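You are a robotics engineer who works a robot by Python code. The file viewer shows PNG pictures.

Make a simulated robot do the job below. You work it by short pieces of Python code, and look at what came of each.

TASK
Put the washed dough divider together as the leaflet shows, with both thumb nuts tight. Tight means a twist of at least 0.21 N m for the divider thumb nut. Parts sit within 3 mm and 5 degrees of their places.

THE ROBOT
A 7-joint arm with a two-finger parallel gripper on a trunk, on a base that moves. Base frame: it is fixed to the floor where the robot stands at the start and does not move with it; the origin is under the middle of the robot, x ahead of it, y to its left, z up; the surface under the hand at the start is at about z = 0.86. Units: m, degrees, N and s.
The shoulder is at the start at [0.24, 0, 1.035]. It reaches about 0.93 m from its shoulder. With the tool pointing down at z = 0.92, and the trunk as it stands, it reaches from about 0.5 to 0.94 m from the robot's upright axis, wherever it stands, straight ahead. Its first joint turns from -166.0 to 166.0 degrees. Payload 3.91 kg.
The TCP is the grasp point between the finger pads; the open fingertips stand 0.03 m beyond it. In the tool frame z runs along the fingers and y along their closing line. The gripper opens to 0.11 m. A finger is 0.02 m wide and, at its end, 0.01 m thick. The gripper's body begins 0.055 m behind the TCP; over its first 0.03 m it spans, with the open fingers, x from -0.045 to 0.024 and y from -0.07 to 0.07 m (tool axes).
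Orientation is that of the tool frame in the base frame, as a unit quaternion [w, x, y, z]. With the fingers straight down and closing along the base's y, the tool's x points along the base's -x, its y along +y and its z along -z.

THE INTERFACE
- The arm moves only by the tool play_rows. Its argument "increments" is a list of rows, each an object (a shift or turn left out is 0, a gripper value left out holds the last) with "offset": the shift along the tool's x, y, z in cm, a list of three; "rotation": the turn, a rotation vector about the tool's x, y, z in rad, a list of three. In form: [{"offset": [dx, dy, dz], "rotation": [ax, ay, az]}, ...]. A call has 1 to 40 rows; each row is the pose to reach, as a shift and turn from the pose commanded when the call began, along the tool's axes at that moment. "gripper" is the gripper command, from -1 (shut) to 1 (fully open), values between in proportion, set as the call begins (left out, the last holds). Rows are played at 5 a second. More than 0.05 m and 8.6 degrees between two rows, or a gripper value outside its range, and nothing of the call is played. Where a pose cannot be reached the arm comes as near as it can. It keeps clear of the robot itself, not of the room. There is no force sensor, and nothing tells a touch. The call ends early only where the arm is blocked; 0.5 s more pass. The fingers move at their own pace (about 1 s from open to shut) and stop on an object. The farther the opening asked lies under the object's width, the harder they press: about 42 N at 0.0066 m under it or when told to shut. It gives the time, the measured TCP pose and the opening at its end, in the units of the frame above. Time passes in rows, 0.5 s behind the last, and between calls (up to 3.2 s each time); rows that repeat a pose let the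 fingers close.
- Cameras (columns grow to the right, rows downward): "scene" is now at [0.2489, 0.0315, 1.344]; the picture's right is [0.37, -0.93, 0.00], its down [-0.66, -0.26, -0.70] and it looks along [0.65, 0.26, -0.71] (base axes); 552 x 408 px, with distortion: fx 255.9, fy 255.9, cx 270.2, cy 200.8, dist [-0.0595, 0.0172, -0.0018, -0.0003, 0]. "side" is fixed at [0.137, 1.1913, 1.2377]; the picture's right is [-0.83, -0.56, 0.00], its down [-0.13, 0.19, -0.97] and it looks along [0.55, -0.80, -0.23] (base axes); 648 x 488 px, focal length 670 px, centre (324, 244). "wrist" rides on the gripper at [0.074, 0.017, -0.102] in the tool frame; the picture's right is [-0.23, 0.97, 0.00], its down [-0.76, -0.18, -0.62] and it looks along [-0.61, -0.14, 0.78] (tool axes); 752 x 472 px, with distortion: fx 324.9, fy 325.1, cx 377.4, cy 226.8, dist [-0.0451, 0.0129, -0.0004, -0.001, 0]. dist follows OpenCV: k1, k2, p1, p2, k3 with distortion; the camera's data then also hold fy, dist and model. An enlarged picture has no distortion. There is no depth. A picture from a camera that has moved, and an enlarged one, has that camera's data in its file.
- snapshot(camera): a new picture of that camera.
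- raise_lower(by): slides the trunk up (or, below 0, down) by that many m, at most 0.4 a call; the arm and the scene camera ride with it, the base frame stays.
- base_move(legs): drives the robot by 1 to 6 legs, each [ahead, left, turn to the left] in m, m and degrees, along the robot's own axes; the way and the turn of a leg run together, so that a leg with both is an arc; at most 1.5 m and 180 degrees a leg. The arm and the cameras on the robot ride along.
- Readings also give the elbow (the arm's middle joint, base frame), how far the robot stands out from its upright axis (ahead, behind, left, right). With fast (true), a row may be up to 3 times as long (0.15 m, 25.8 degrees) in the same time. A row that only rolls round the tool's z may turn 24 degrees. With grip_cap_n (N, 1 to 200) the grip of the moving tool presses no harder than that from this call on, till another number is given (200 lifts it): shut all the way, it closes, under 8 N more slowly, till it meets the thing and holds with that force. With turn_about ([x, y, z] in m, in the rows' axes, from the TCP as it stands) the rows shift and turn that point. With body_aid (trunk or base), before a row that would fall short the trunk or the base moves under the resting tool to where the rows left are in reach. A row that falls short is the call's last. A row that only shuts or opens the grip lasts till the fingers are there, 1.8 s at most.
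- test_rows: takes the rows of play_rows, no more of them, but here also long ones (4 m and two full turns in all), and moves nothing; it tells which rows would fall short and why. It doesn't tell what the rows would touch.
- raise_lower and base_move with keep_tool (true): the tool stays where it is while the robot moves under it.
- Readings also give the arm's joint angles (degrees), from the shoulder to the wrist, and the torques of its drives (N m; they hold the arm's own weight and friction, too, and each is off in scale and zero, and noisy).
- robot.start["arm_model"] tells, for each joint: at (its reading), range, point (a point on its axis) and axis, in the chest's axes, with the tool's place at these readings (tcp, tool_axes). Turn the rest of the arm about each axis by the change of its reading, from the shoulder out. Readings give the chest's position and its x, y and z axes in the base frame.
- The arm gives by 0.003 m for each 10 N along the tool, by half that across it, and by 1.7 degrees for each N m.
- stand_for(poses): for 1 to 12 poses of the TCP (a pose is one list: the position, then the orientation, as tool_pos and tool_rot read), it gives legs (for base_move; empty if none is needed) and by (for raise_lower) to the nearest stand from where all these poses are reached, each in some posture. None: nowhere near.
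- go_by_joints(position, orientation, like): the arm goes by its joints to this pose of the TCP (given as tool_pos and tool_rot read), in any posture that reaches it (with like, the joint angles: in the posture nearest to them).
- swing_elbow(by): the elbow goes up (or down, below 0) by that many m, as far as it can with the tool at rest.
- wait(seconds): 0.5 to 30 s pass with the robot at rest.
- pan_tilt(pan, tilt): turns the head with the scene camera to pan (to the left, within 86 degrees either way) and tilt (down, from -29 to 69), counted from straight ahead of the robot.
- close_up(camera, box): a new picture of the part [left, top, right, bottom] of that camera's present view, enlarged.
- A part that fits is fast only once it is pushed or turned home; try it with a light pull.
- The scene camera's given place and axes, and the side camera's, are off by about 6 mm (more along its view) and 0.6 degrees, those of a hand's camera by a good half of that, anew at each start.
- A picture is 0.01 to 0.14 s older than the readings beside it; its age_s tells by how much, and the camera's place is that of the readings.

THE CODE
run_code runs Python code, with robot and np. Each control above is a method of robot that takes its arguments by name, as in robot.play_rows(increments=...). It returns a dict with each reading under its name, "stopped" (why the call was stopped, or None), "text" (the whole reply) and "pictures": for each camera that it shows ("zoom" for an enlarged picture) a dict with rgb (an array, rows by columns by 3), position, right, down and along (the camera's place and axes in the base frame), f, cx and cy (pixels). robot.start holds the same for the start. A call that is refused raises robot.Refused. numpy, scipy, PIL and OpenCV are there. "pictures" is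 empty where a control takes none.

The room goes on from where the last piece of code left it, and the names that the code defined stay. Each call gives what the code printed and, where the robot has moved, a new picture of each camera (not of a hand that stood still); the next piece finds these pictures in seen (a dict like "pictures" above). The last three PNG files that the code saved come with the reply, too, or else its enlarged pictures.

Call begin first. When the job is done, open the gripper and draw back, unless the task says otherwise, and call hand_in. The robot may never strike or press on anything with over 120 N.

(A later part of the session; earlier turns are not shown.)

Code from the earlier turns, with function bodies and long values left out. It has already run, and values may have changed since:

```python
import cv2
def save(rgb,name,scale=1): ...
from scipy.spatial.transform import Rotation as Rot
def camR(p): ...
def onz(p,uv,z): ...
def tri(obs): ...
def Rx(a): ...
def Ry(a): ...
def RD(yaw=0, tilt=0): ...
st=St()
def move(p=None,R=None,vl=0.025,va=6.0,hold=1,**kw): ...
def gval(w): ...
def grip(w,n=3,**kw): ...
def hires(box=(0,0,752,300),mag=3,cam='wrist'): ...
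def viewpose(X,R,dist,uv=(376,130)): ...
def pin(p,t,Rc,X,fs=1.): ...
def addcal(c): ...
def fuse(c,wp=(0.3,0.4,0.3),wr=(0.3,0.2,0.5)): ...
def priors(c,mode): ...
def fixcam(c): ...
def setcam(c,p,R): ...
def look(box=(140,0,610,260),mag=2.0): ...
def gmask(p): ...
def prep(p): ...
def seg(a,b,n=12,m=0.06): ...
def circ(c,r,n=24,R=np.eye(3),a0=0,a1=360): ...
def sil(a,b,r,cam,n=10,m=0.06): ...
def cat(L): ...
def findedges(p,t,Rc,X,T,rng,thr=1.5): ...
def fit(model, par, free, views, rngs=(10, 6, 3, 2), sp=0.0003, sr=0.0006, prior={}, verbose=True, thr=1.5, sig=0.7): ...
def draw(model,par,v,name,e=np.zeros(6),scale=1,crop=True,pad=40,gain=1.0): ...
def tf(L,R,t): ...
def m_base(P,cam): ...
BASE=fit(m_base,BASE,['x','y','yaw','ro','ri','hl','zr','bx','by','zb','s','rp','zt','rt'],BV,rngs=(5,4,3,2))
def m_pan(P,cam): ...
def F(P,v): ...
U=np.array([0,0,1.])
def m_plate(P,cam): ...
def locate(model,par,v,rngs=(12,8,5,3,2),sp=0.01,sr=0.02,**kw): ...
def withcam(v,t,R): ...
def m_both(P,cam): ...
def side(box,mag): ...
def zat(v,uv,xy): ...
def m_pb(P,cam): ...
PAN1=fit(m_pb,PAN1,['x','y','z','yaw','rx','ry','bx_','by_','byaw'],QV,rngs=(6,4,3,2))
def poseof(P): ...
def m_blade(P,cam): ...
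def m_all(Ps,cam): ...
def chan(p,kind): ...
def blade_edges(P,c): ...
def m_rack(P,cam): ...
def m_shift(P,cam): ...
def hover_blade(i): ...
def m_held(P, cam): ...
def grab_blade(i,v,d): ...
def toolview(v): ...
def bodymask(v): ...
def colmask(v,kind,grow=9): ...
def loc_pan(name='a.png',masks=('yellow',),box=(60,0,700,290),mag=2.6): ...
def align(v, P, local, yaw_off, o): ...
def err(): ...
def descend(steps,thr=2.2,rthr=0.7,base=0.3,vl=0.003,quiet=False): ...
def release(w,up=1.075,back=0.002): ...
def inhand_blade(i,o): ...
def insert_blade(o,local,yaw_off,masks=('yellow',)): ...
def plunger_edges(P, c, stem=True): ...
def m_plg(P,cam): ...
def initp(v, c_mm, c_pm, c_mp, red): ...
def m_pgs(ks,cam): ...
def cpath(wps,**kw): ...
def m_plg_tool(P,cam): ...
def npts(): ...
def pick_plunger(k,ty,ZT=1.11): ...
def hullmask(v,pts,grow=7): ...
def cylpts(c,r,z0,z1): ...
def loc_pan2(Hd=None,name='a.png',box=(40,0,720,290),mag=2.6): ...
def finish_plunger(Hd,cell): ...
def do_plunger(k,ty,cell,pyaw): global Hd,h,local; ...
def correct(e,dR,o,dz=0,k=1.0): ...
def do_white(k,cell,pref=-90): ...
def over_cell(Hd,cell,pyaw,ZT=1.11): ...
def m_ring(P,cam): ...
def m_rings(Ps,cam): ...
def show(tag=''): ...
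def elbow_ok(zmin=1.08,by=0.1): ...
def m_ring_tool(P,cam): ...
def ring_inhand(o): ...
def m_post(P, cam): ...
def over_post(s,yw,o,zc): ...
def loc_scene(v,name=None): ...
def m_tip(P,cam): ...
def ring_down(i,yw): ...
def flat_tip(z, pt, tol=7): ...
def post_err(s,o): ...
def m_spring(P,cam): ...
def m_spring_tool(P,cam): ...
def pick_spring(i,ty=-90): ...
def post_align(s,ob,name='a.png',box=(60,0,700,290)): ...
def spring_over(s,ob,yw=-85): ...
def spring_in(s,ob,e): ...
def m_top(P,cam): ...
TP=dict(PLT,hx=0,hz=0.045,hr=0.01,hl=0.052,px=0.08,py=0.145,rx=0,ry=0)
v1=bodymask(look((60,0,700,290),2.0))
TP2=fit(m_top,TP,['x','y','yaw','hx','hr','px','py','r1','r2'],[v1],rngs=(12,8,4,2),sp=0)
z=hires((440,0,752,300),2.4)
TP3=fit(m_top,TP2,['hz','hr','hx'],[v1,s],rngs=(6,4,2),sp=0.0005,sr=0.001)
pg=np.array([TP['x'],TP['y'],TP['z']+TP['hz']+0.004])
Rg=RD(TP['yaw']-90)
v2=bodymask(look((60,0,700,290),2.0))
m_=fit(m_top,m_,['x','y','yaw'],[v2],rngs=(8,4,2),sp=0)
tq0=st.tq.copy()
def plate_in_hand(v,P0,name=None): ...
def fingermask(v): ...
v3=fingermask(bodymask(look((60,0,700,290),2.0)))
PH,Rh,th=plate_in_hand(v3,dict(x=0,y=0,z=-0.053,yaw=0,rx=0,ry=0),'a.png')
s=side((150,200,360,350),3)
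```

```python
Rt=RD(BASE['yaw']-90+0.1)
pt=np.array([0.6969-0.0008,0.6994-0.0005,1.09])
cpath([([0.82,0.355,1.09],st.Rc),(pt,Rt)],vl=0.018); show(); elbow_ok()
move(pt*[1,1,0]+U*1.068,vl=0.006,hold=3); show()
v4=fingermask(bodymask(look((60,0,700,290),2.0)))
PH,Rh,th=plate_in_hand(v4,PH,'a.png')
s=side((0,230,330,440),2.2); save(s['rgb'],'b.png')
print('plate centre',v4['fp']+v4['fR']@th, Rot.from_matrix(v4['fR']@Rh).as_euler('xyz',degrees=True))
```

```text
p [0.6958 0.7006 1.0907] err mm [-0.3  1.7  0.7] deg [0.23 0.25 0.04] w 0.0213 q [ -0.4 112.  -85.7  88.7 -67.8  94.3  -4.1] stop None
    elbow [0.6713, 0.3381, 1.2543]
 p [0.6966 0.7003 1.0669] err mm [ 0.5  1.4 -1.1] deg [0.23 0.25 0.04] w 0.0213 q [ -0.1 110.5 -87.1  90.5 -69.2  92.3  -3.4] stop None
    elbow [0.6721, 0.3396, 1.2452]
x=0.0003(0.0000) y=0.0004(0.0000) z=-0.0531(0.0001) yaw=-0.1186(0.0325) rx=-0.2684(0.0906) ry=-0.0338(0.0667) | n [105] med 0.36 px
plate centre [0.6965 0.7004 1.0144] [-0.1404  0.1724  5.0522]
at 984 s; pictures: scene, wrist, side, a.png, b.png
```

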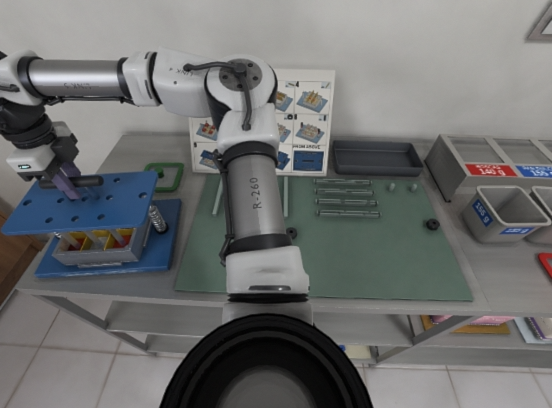

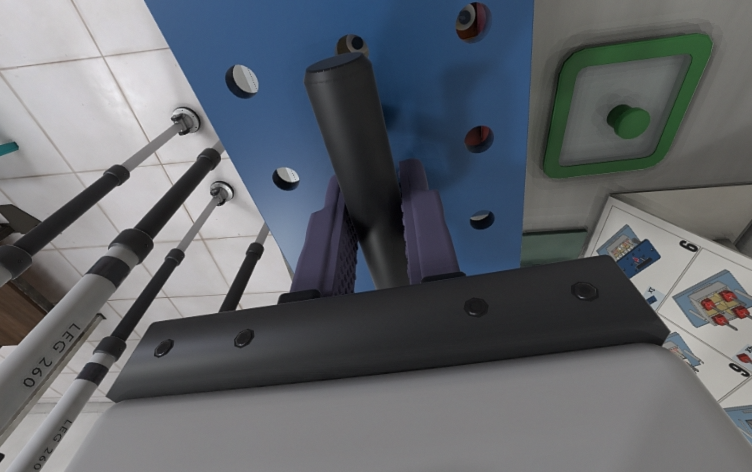

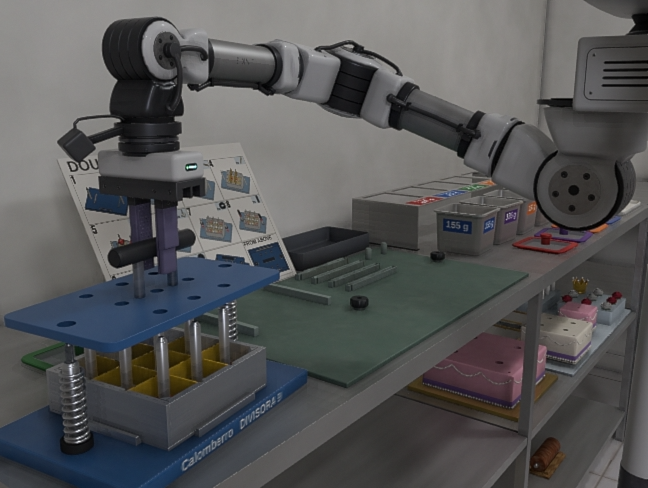

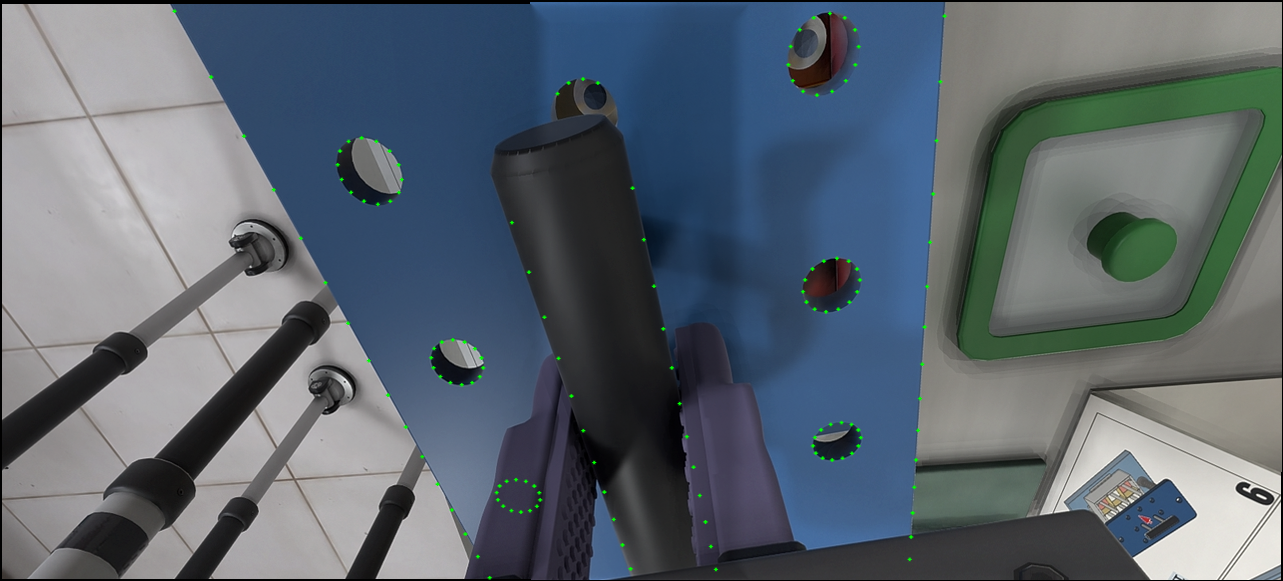

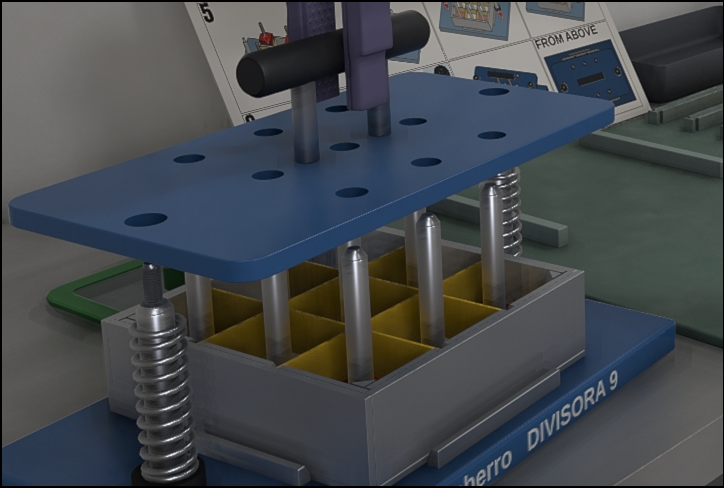

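```python
move(st.pc+[0.0003,-0.0006,0],hold=1)
ok=descend([5,5,4,3],base=-1.0); show()
v5=fingermask(bodymask(look((200,0,540,240),3.2)))
PH,Rh,th=plate_in_hand(v5,PH,None)
Pw=dict(TP); c=v5['fp']+v5['fR']@th; e=Rot.from_matrix(v5['fR']@Rh).as_euler('xyz',degrees=True); print(c,e)
def m_tips(P,cam):
    return [circ(F(PAN1,[a*0.053,b*0.053,0.9885])+[P['dx'],P['dy'],0],0.003,12) for a in(-1,0,1) for b in(-1,0,1)]
draw(m_tips,dict(dx=0,dy=0),v5,'a.png',crop=False,gain=1.4)
s=side((0,240,310,420),3.5); save(s['rgb'],'b.png')
```

```text
z1.0630 e(1.2 0.3 -0.7) r(0.23 0.25 0.04)
z1.0580 e(1.9 0.1 0.4) r(0.23 0.25 0.04)
z1.0540 e(-0.6 -0.2 -0.5) r(0.23 0.25 0.04)
z1.0510 e(1.2 -0.1 -0.0) r(0.23 0.25 0.04)
 p [0.6976 0.6982 1.051 ] err mm [ 1.2 -0.1 -0. ] deg [0.23 0.25 0.04] w 0.0213 q [  0.2 109.3 -88.2  91.8 -70.4  90.9  -2.9] stop None
    elbow [0.6764, 0.3365, 1.2386]
x=0.0004(0.0000) y=0.0004(0.0000) z=-0.0530(0.0001) yaw=-0.1315(0.0246) rx=-0.3305(0.0783) ry=0.2070(0.0397) | n [96] med 0.59 px
[0.697  0.6991 0.9977] [-0.1624  0.4182  5.0555]
at 989 s; pictures: scene, wrist, side, a.png, b.png
```

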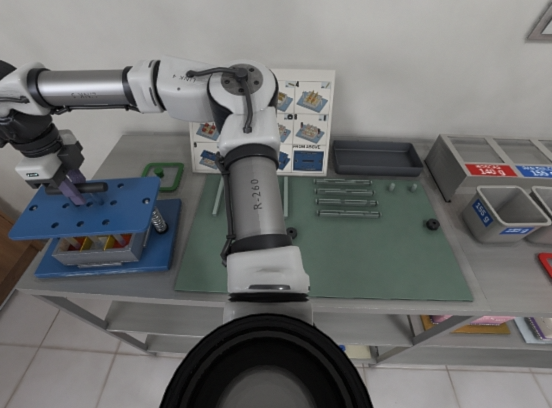

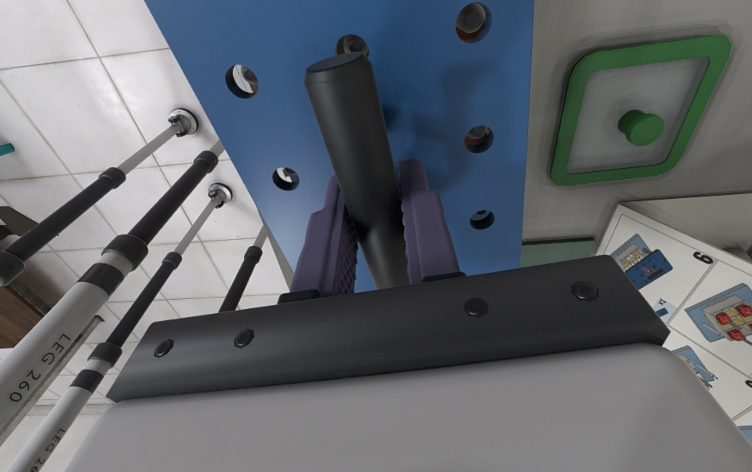

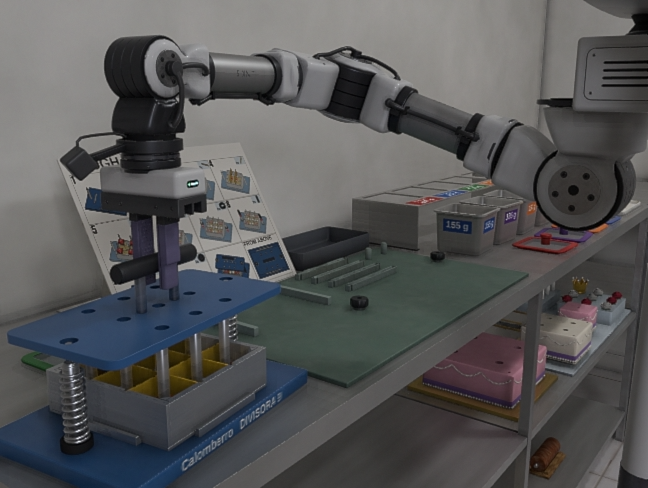

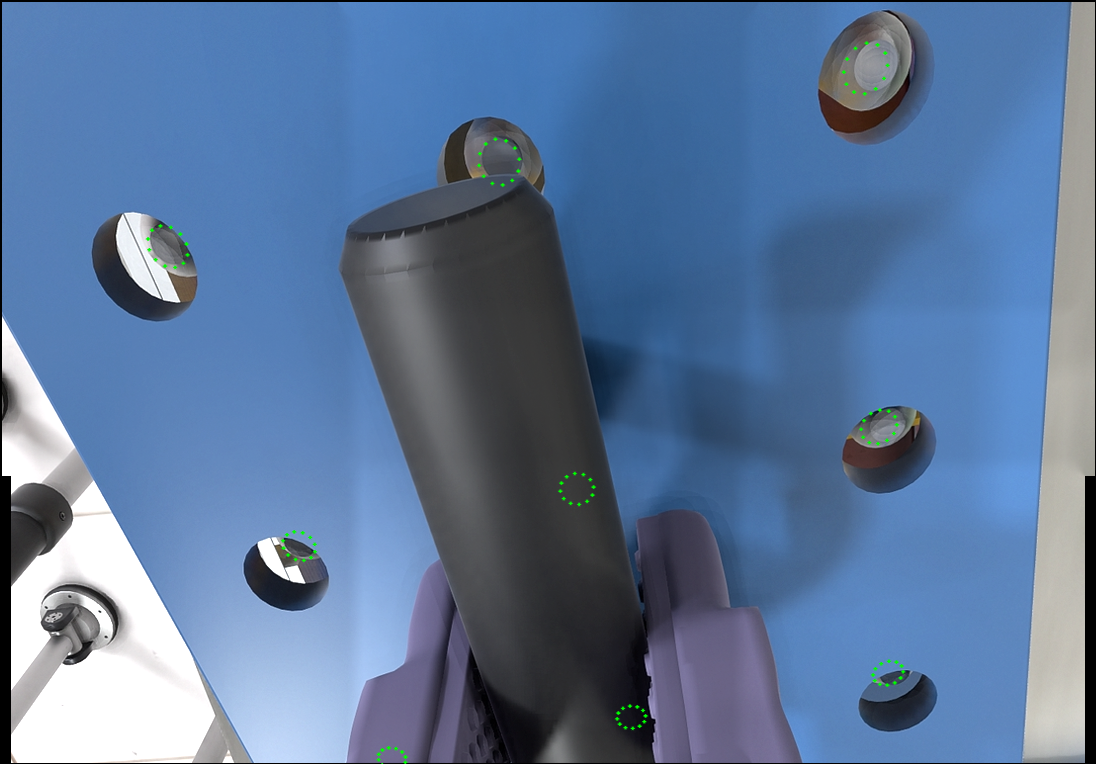

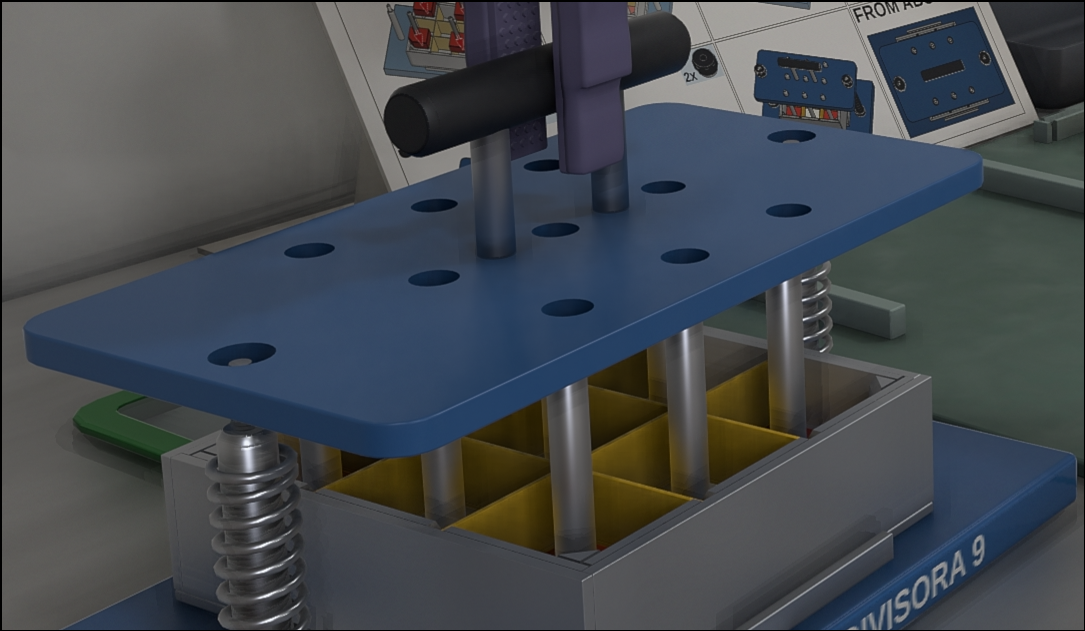

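```python
ok=descend([3,3,3,3,3,2,2,2],base=-0.3); show(); print(st.tq)
s=side((0,240,310,420),3.5); save(s['rgb'],'b.png')
```

```text
z1.0480 e(0.4 -0.4 0.3) r(0.23 0.25 0.04)
z1.0450 e(-0.6 0.2 -1.0) r(0.23 0.25 0.04)
z1.0420 e(0.6 -0.5 0.2) r(0.23 0.25 0.04)
z1.0390 e(0.2 -0.5 0.1) r(0.23 0.25 0.04)
z1.0360 e(0.6 -0.5 0.2) r(0.23 0.25 0.04)
z1.0340 e(1.1 0.5 -0.5) r(0.23 0.25 0.04)
z1.0320 e(0.6 0.8 0.5) r(0.24 0.09 0.04)
z1.0300 e(0.1 0.3 -0.1) r(0.23 0.25 0.04)
 p [0.6965 0.6986 1.0299] err mm [ 0.1  0.3 -0.1] deg [0.23 0.25 0.04] w 0.0213 q [  0.3 108.  -89.7  92.9 -71.8  89.2  -2.5] stop None
    elbow [0.684, 0.3342, 1.2295]
[-1.46 18.66 14.27 -3.06 -0.04  0.1  -0.09]
at 994 s; pictures: scene, wrist, side, b.png
```

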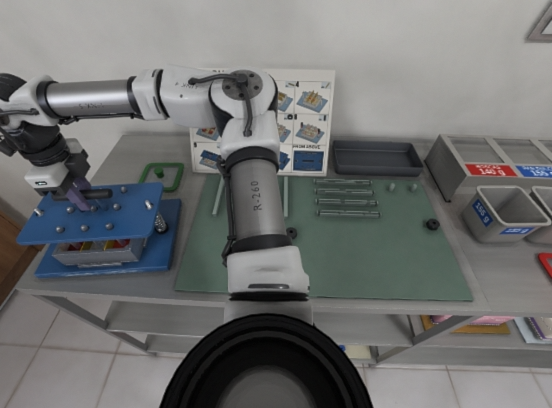

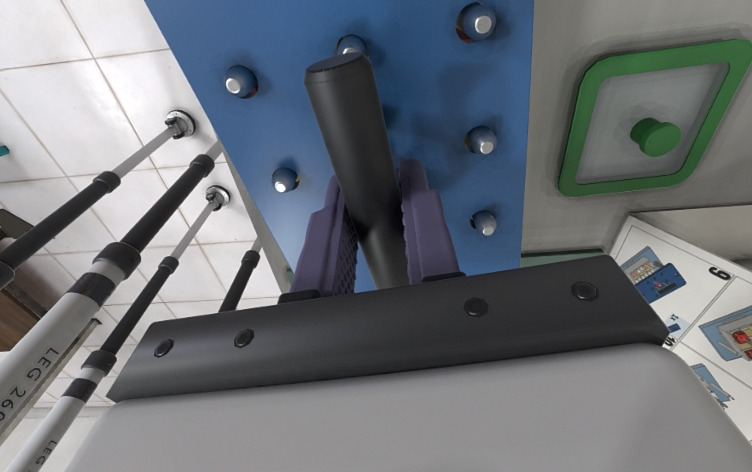

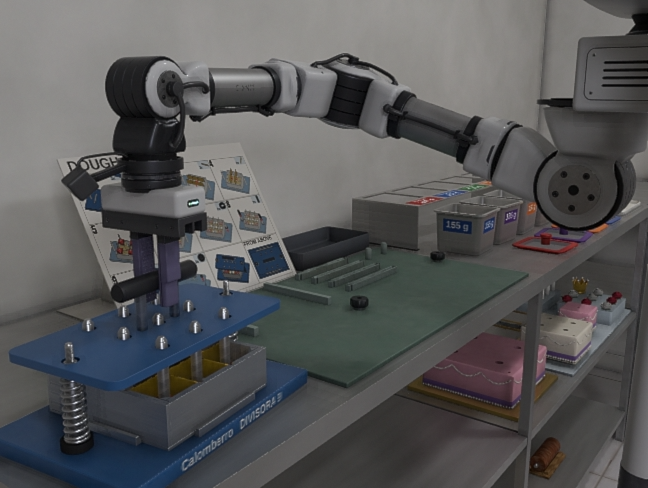

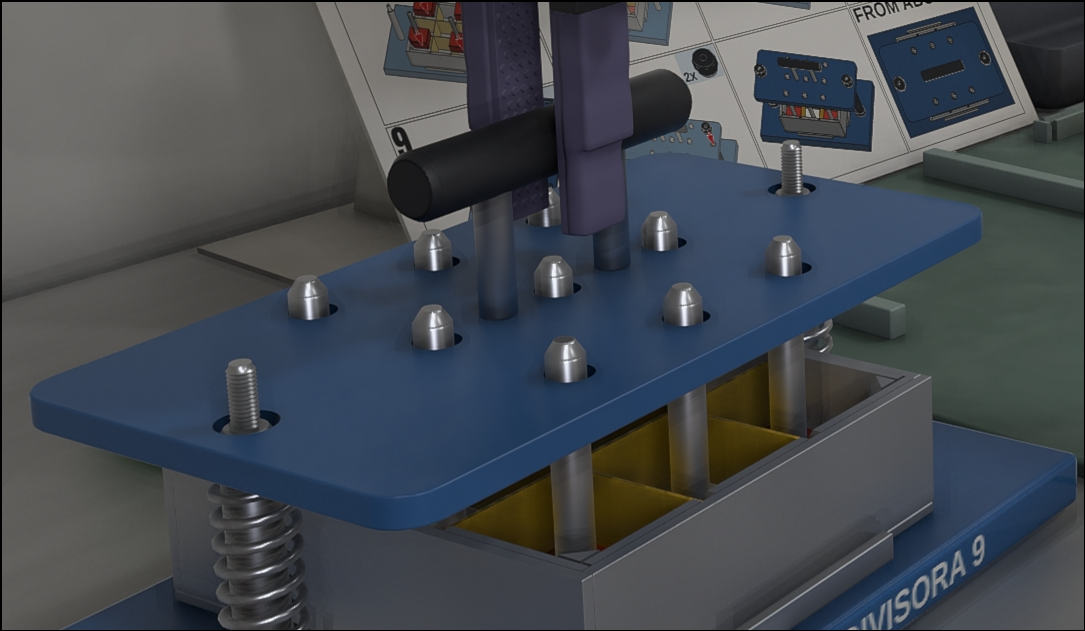

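```python
move(st.pc+[0.0004,0.0003,0],hold=1)
for i in range(5):
    ok=descend([1.5],base=-0.2,thr=1.8); print(st.tq)
    if not ok: break
show()
s=side((0,240,310,420),3.5); prep(s); TS=dict(TP); TS.update(x=0.697,y=0.6995,z=0.974,yaw=5.05)
TS=fit(m_top,TS,['z','x','y'],[s],rngs=(8,4,2),sp=0,prior=dict(x=0.001,y=0.001)); save(s['rgb'],'b.png')
```

```text
z1.0285 e(1.1 1.0 1.1) r(0.15 0.17 0.04)
[-1.14 18.04 12.98 -2.11 -0.19  0.    0.01]
z1.0270 e(0.8 1.0 2.6) r(0.16 0.01 0.04) 
CONTACT
[-2.05 17.11 12.39 -1.65  0.14 -0.18  0.01]
 p [0.6976 0.6996 1.0296] err mm [0.8 1.  2.6] deg [0.16 0.01 0.04] w 0.0213 q [  0.2 108.  -89.8  92.8 -72.   89.2  -2.4] stop None
    elbow [0.681, 0.3374, 1.2305]
z=0.9762(0.0002) x=0.6960(0.0004) y=0.7007(0.0003) | n [173] med 0.60 px
at 996 s; pictures: scene, wrist, side, b.png
```

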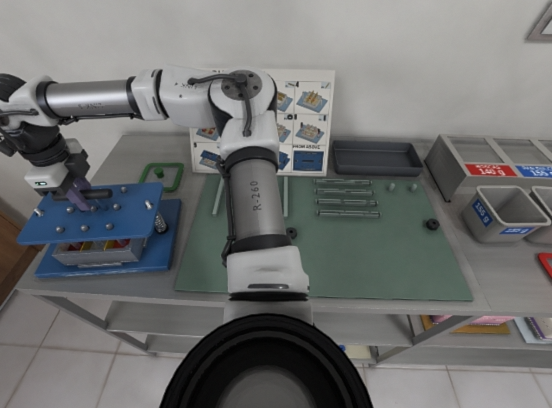

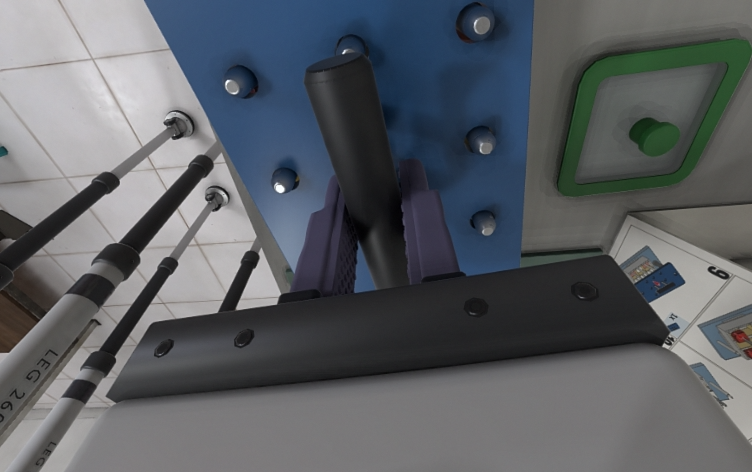

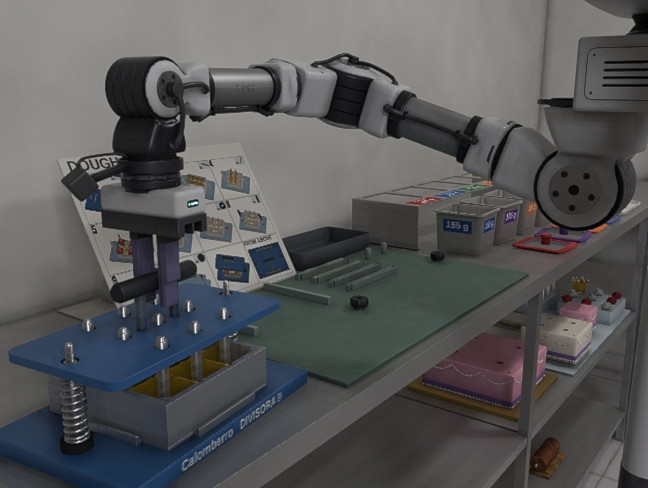

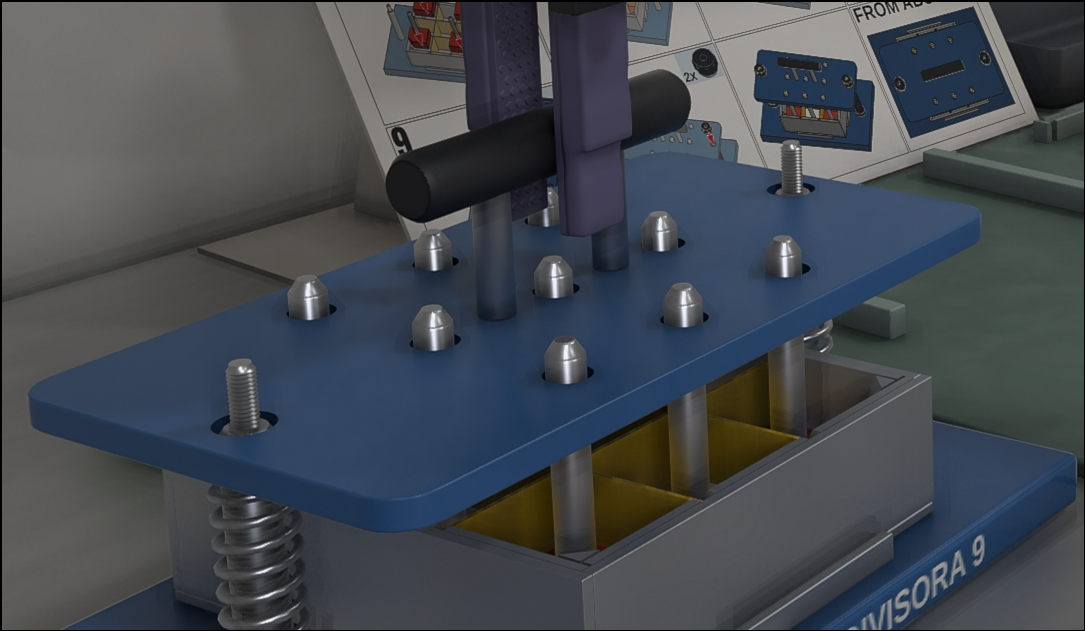

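```python
release(0.045,up=1.11,back=0.002); show()
v6=fingermask(bodymask(look((60,0,700,290),2.0)))
def stemmask(v):
    for c in [(a*0.053,b*0.053) for a in(-1,0,1) for b in(-1,0,1)]: hullmask(v,cylpts(F(PAN1,list(c)+[0]),0.006,0.9762,0.989),3)
    return v
stemmask(v6)
s=side((0,240,310,420),3.5); prep(s); stemmask(s)
TS=fit(m_top,TS,['x','y','z','yaw','rx','ry'],[v6,s],rngs=(8,4,2),sp=0.0005,sr=0.001); draw(m_top,TS,v6,'a.png',crop=False)
s2=side((0,330,130,430),5); save(s2['rgb'],'b.png')
s3=side((190,270,300,355),6); save(s3['rgb'],'c.png')
# thickness: front edge near the left end
c=F(TS,[-TS['px'],0.10,TS['z']]); print([np.round(pin(s2,s2['position'],camR(s2),F(TS,[-0.03,TS['py'],TS['z']-d]))) for d in(0,0.008,0.010)])
```

```text
p [0.6979 0.6987 1.1102] err mm [1.1 0.1 0.2] deg [ 0.07  0.25 -0.04] w 0.0451 q [ -0.7 113.3 -84.6  87.  -66.6  96.   -5. ] stop None
    elbow [0.6679, 0.3428, 1.2621]
x=0.6975(0.0005) y=0.6997(0.0005) z=0.9762(0.0004) yaw=5.1527(0.0465) rx=-0.2525(0.0475) ry=-0.1427(0.0512) | n [112, 154] med 0.27 px
 cam dev mm [0.14 0.1  0.26] deg [0.02 0.05 0.04]
[array([381., 210.]), array([384., 250.]), array([385., 260.])]
at 1000 s; pictures: scene, wrist, side, a.png, b.png, c.png
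```

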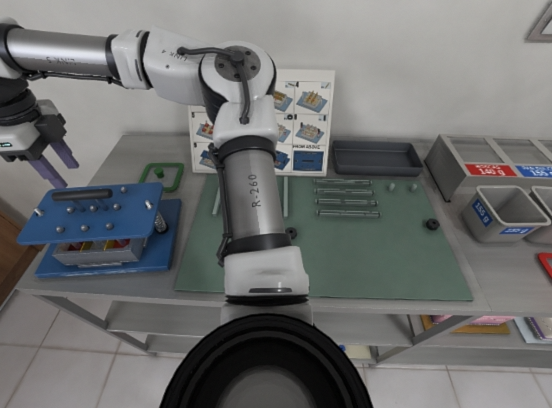

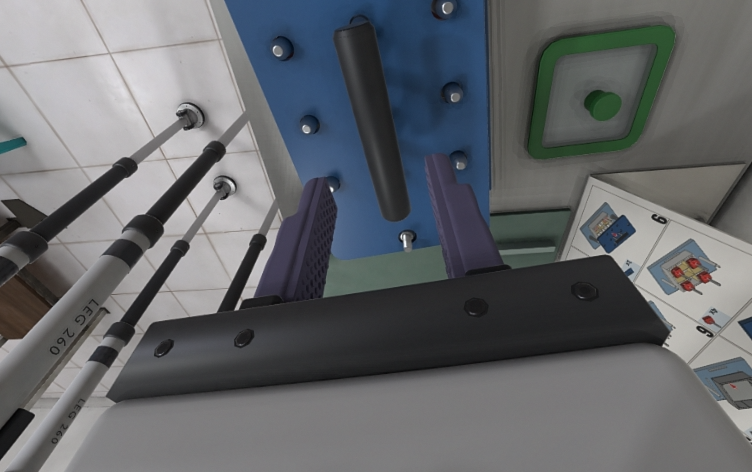

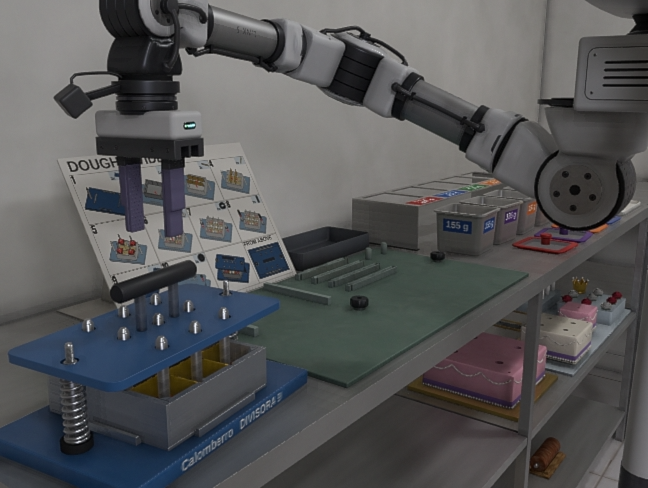

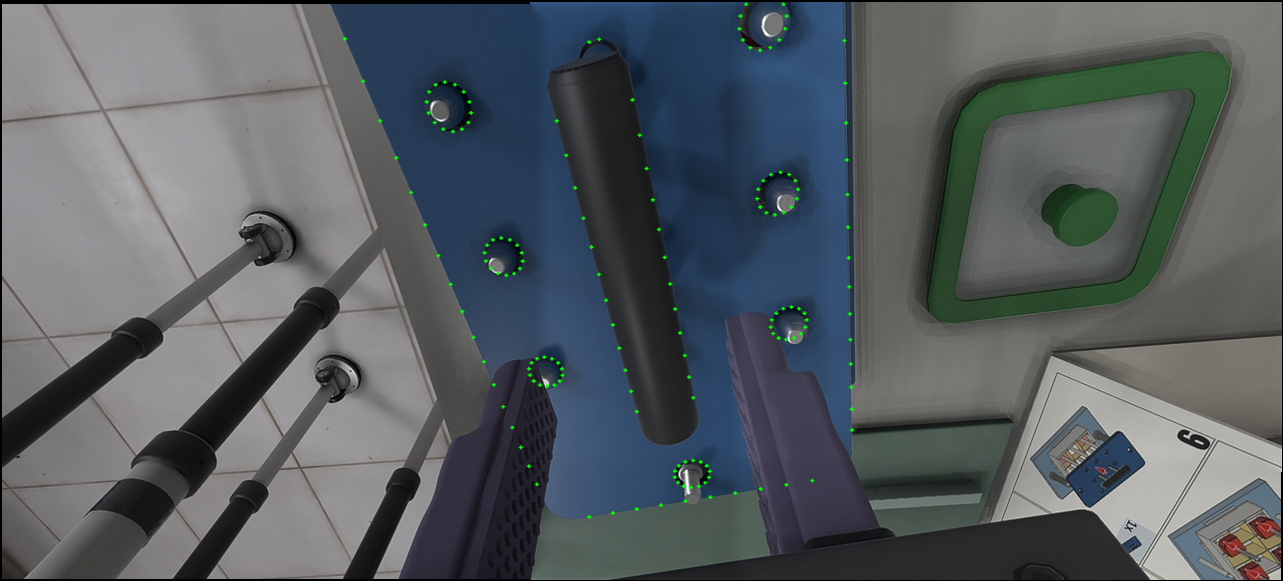

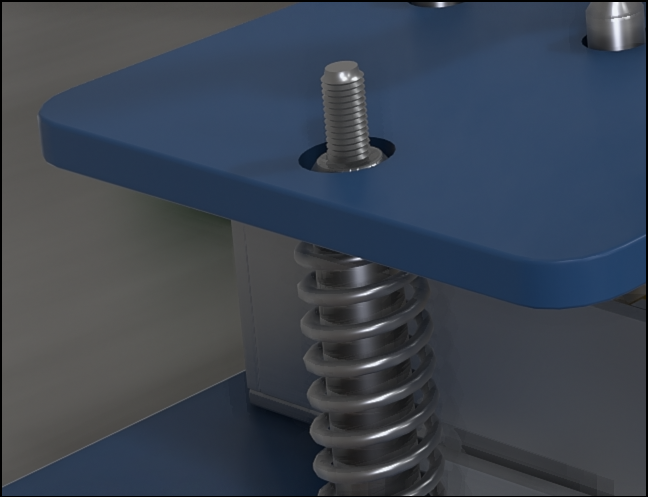

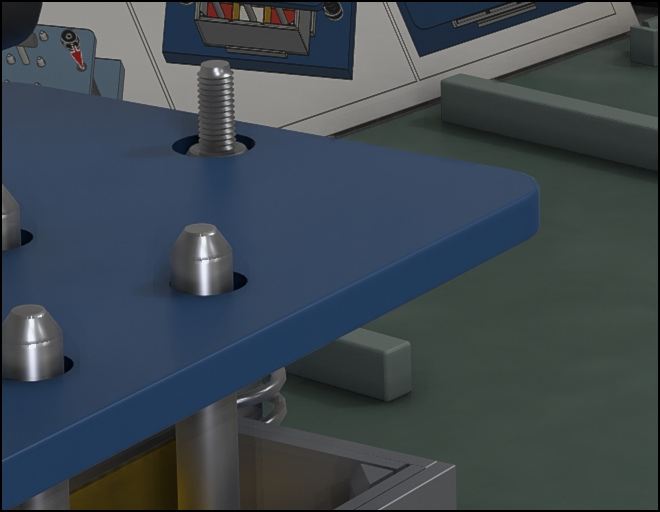

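```python
NV=[]
N1=np.array([0.702,0.249,0.885])
p,R=viewpose(N1,RD(-60),0.19,(376,130)); print(p)
cpath([([0.70,0.45,1.11],RD(-75)),(p+U*0.05,R),(p,R)],gripper=gval(0.07),hold=2); elbow_ok(); show()
v=bodymask(look((300,80,450,175),5)); NV.append(v); save(v['rgb'],'a.png')
p,R=viewpose(N1,RD(50),0.19,(376,130)); print(p)
cpath([(p,R)],hold=2); elbow_ok(); show()
v=bodymask(look((300,80,450,175),5)); NV.append(v); save(v['rgb'],'b.png')
s=side((340,288,380,318),6); prep(s); NV.append(s); save(np.clip(s['rgb']*1.8,0,255).astype(np.uint8),'c.png')
```

```text
[0.7059 0.2403 0.9565]
 p [0.7049 0.2398 0.9569] err mm [-1.  -0.5  0.4] deg [-0.1   0.06 -0.26] w 0.0702 q [ 74.2  93.7 -84.4 128.9 -83.7  92.2 -64.7] stop None
    elbow [0.4696, -0.031, 1.1464]
[0.7089 0.2557 0.9565]
 p [0.7074 0.2553 0.956 ] err mm [-1.5 -0.4 -0.5] deg [0.   0.   0.16] w 0.0702 q [  71.4   90.4  -82.9  128.7  -85.3   95.3 -172.5] stop None
    elbow [0.4916, -0.0268, 1.1265]
at 1012 s; pictures: scene, wrist, side, a.png, b.png, c.png
```

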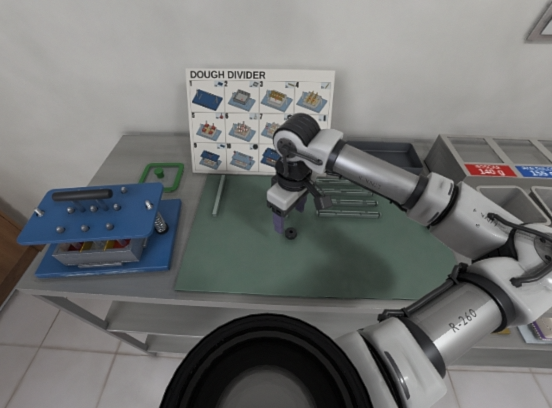

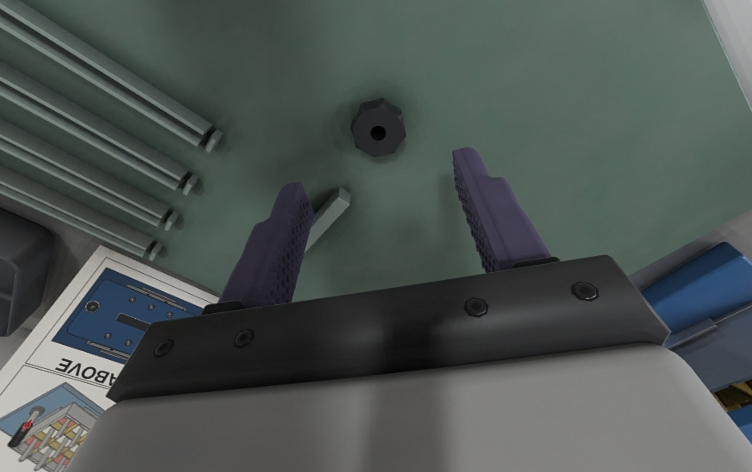

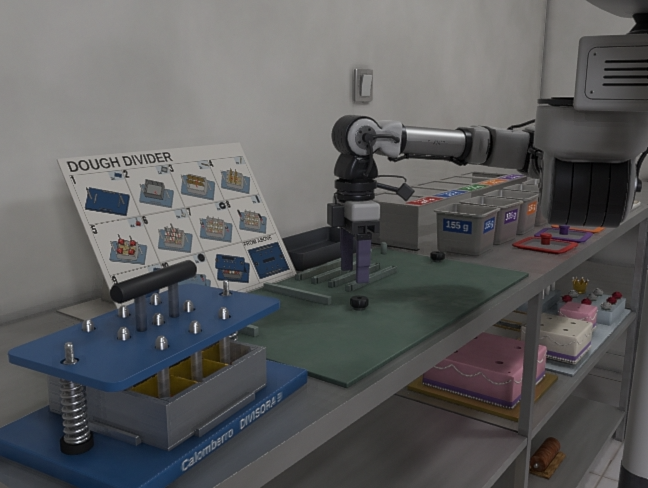

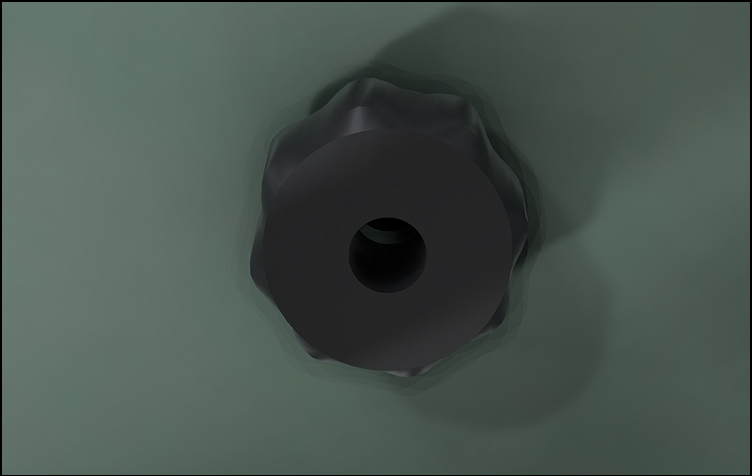

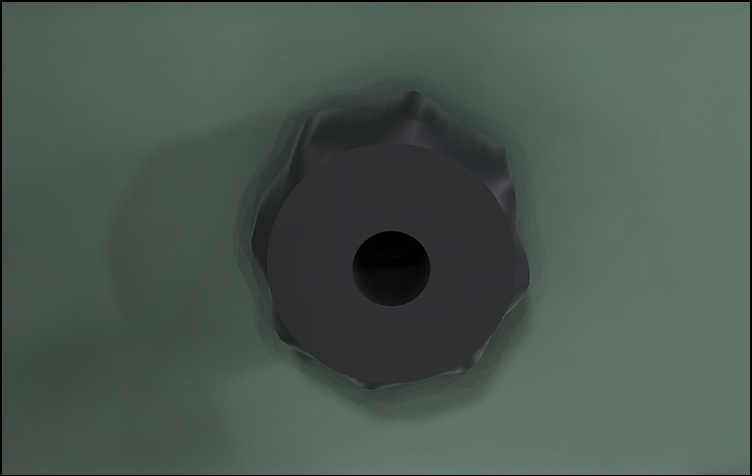

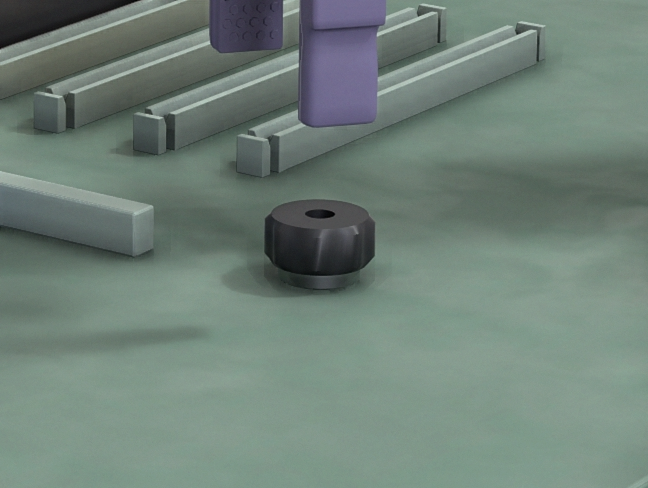

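```python
X,res=tri([(NV[0],np.array([387.5,255.])),(NV[1],np.array([391.5,268.5]))]); print(X,res)
def m_nut(P,cam):
    R=Rx(P.get('rx',0))@Ry(P.get('ry',0))
    return [circ([P['x'],P['y'],P['z']],P['rb'],24,R),circ([P['x'],P['y'],P['z']],P['rt'],40,R)]
NP=dict(x=X[0],y=X[1],z=X[2],rb=0.0044,rt=0.014)
NP=fit(m_nut,NP,['x','y','z','rb','rt'],NV[:2],rngs=(8,5,3),thr=0.6)
draw(m_nut,NP,NV[1],'a.png',crop=False,gain=1.8,e=fit.last[1][1])
s=NV[2]
for uv in [(320,214),(264,228),(264,258),(375,230),(375,258),(320,232),(320,274),(320,290),(281,280),(360,280)]:
    print(uv,zat(s,np.array(uv,float),[NP['x'],NP['y']])-[NP['x'],NP['y'],0])
def m_nutside(P,cam):
    return [circ([P['x'],P['y'],P['z']-dz],r,40) for r,dz in((0.014,0),(0.016,0.002),(0.016,0.012),(0.014,0.014),(0.011,0.019))]
draw(m_nutside,NP,s,'b.png',scale=4,gain=1.8,pad=60)
```

```text
[0.7014 0.2502 0.8882] [array([-1.9, -1.6]), array([-2. ,  1.5])]
x=0.7014(0.0003) y=0.2501(0.0002) z=0.8883(0.0007) rb=0.0043(0.0000) rt=0.0139(0.0001) | n [56, 52] med 0.10 px
 cam dev mm [0.2  0.07 0.02] deg [0.   0.01 0.  ]
(320, 214) [-0.     -0.      0.8871]
(264, 228) [0.0136 0.0084 0.8826]
(264, 258) [0.0135 0.0083 0.8735]
(375, 230) [-0.0138 -0.0079  0.8827]
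(375, 258) [-0.0139 -0.008   0.8742]
(320, 232) [-0.0001 -0.0001  0.8817]
(320, 274) [-0.0003 -0.0002  0.869 ]
(320, 290) [-0.0003 -0.0002  0.8642]
(281, 280) [0.0093 0.0057 0.867 ]
(360, 280) [-0.0102 -0.006   0.8675]
at 1012 s; pictures: a.png, b.png
```

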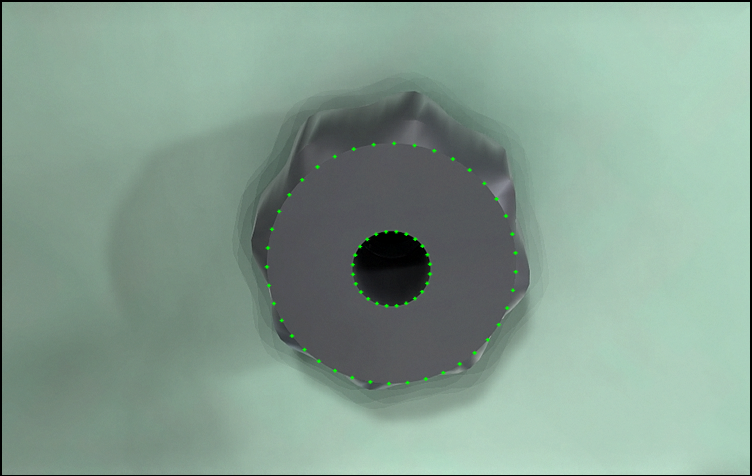

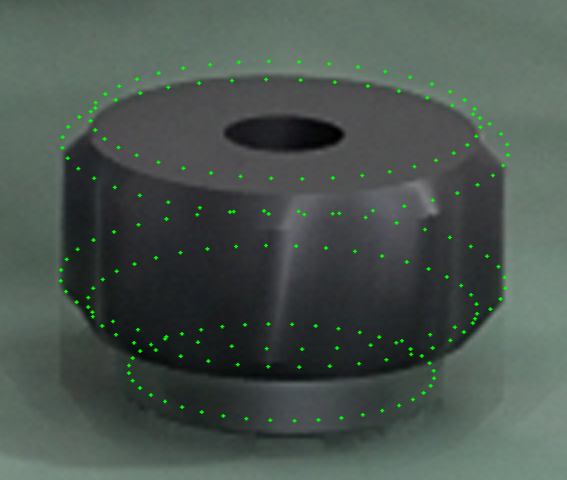

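```python
def lobes(v,P,dz=0.003,r=0.0152):
    # darkness along a circle on the far half of the head: peaks at the lobes
    cam=np.array(v['position']); c=np.array([P['x'],P['y'],P['z']-dz]); a0=np.arctan2(*(c-cam)[1::-1])
    g=cv2.GaussianBlur(v['rgb'].astype(np.float32),(0,0),1.0); gr=(g[...,1]-g[...,0])/(g.sum(2)+10)
    A=a0+np.radians(np.arange(-112.5,112.5,1.5)); Rr=[]
    for a in A:
        rr=np.arange(0.0135,0.019,0.00005); uv=pin(v,cam,camR(v),c+rr[:,None]*[np.cos(a),np.sin(a),0])
        val=cv2.remap(gr,uv[:,:1].astype(np.float32),uv[:,1:].astype(np.float32),cv2.INTER_LINEAR)[:,0]
        Rr.append(rr[np.argmax(val>0.025)])
    Rr=np.array(Rr); Rr2=Rr-np.polyval(np.polyfit(A-a0,Rr,2),A-a0); z=(Rr2*np.exp(8j*A)).mean()
    return np.degrees(np.angle(z))/8%45, 2*abs(z)*1000, Rr.min(), Rr.max()
for v in NV[:2]: print(lobes(v,NP))
for uv in [(527,280),(375,387),(283,340),(252,240),(467,368),(415,118)]:
    d=onz(NV[1],np.array(uv,float),NP['z']-0.003)-[NP['x'],NP['y'],0]; print(np.degrees(np.arctan2(d[1],d[0]))%45,np.hypot(*d[:2]))
```

```text
(np.float64(28.567463233710306), np.float64(0.5396285291013244), np.float64(0.013699999999999999), np.float64(0.016399999999999984))
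(np.float64(27.424058631394708), np.float64(0.5295694321095663), np.float64(0.014149999999999996), np.float64(0.016099999999999982))
28.36534621942988 0.015897401486608276
31.04536473729106 0.01583055392618655
30.34343129735566 0.015781755462346534
28.87119578983154 0.015554342827467682
26.864466925102263 0.016160782443615233
27.151493045175812 0.015892474281164526
at 1012 s; pictures: none, as the robot has not moved
```

```python
def nut_view(P,name=None,free=['x','y'],box=(300,90,460,215),mag=4.5):
    v=fingermask(bodymask(look(box,mag)))
    Q=fit(m_nut,P,free,[v],rngs=(22,10,5,3),sp=0,thr=0.6)
    if name: draw(m_nut,Q,v,name,crop=False,gain=1.6)
    o=(np.array([Q['x'],Q['y'],Q['z']])-v['fp'])@v['fR']; print('nut top in tool mm',o*1000); return Q,o,v
Rg=RD(5.5); pg=np.array([NP['x'],NP['y'],NP['z']+0.0158])
cpath([(pg+U*0.04,Rg)],gripper=gval(0.052)); move(pg+U*0.003,vl=0.01,hold=2); show(); elbow_ok()
Q,o,v=nut_view(NP,'a.png',box=(300,110,460,235))
s=side((335,275,385,318),6); save(np.clip(s['rgb']*1.8,0,255).astype(np.uint8),'c.png')
```

```text
p [0.7009 0.2511 0.9072] err mm [-0.5  1.   0.1] deg [-0.23 -0.01  0.23] w 0.0524 q [  73.4   87.9  -90.5  130.4  -92.    91.  -128.5] stop None
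    elbow [0.4796, -0.0336, 1.1079]
x=0.7017(0.0000) y=0.2505(0.0000) | n [56] med 0.20 px
nut top in tool mm [-0.2122  0.0016 18.8475]
at 1016 s; pictures: scene, wrist, side, a.png, c.png
```

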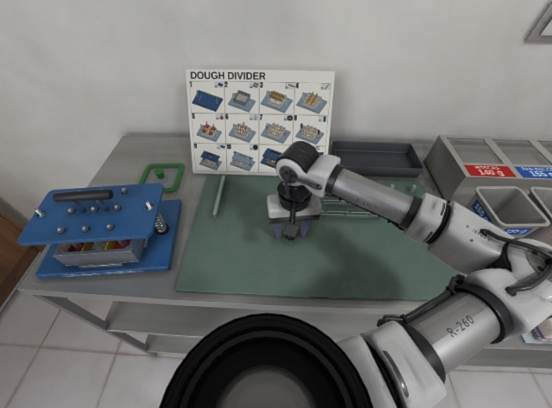

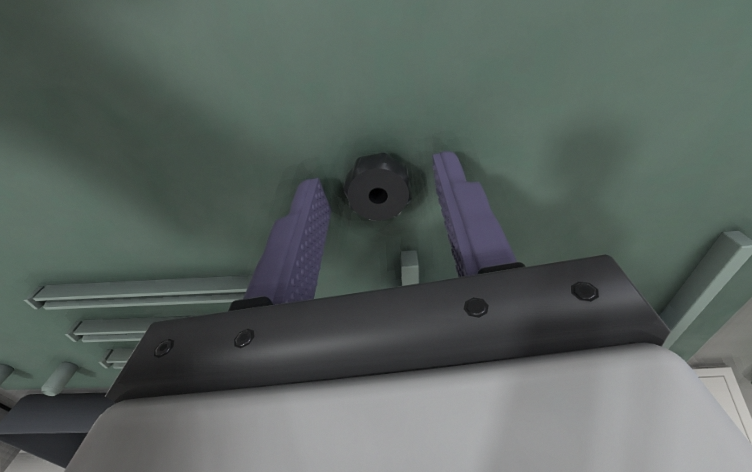

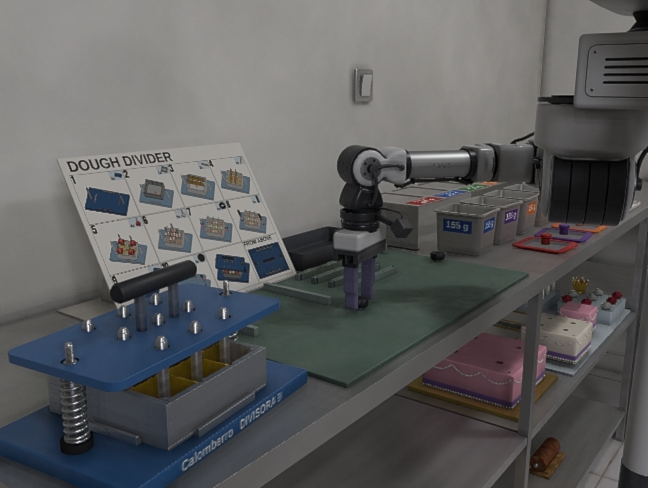

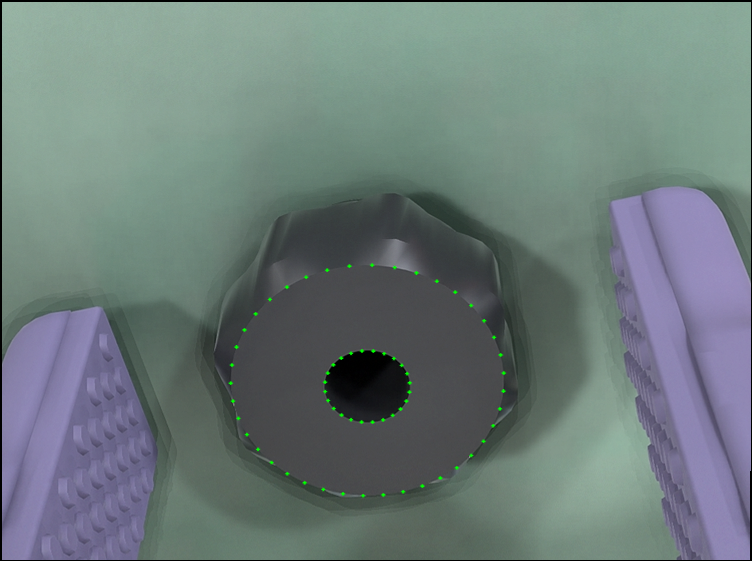

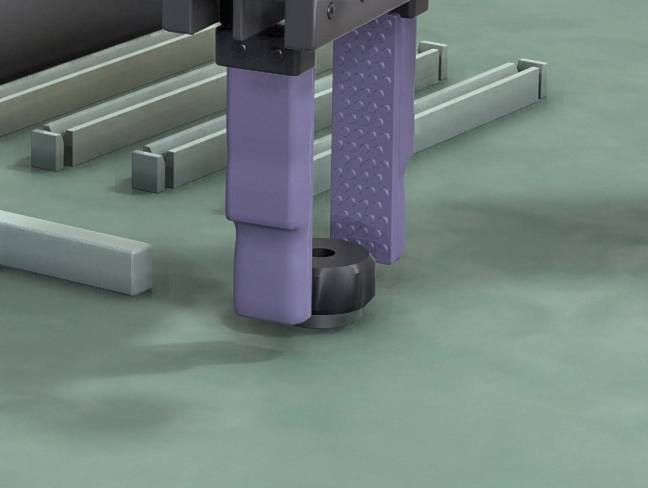

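```python
move(st.pc-U*0.004,vl=0.003,hold=2)
grip(0.036,n=3,grip_cap_n=30); grip(0.0,n=7); show()
move(st.pc+U*0.04,vl=0.006,hold=2); show()
def nut_in_hand(o0,name=None,free=['x','y']):
    v=fingermask(bodymask(look((300,120,460,245),4.5))); tv=toolview(v)
    P=dict(NP); P.update(x=o0[0],y=o0[1],z=o0[2],rx=0,ry=0)
    P=fit(m_nut,P,free,[tv],rngs=(16,8,4,3),sp=0,thr=0.6)
    if name: draw(m_nut,P,tv,name,crop=False,gain=1.6)
    return np.array([P['x'],P['y'],P['z']]),P
on,Pn=nut_in_hand([0,0,0.0148],'a.png'); nut_in_hand(on,None,['x','y','z','rx','ry'])
s=side((335,255,385,300),6); save(np.clip(s['rgb']*1.8,0,255).astype(np.uint8),'c.png')
```

```text
p [0.7016 0.2496 0.9019] err mm [ 0.2 -0.5 -1.2] deg [-0.23 -0.01 -0.11] w 0.0302 q [  73.3   87.7  -91.1  130.3  -92.6   90.8 -128.1] stop None
    elbow [0.4761, -0.032, 1.1053]
 p [0.7017 0.2516 0.9436] err mm [0.3 1.5 0.5] deg [-0.23 -0.01 -0.11] w 0.0302 q [  73.2   90.5  -85.5  130.1  -86.8   93.2 -128. ] stop None
    elbow [0.48, -0.0324, 1.1262]
x=0.0002(0.0000) y=0.0003(0.0000) | n [53] med 0.14 px
x=0.0001(0.0002) y=0.0003(0.0000) z=0.0149(0.0003) rx=-0.1511(0.2375) ry=0.1756(0.2948) | n [53] med 0.07 px
at 1024 s; pictures: scene, wrist, side, a.png, c.png
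```

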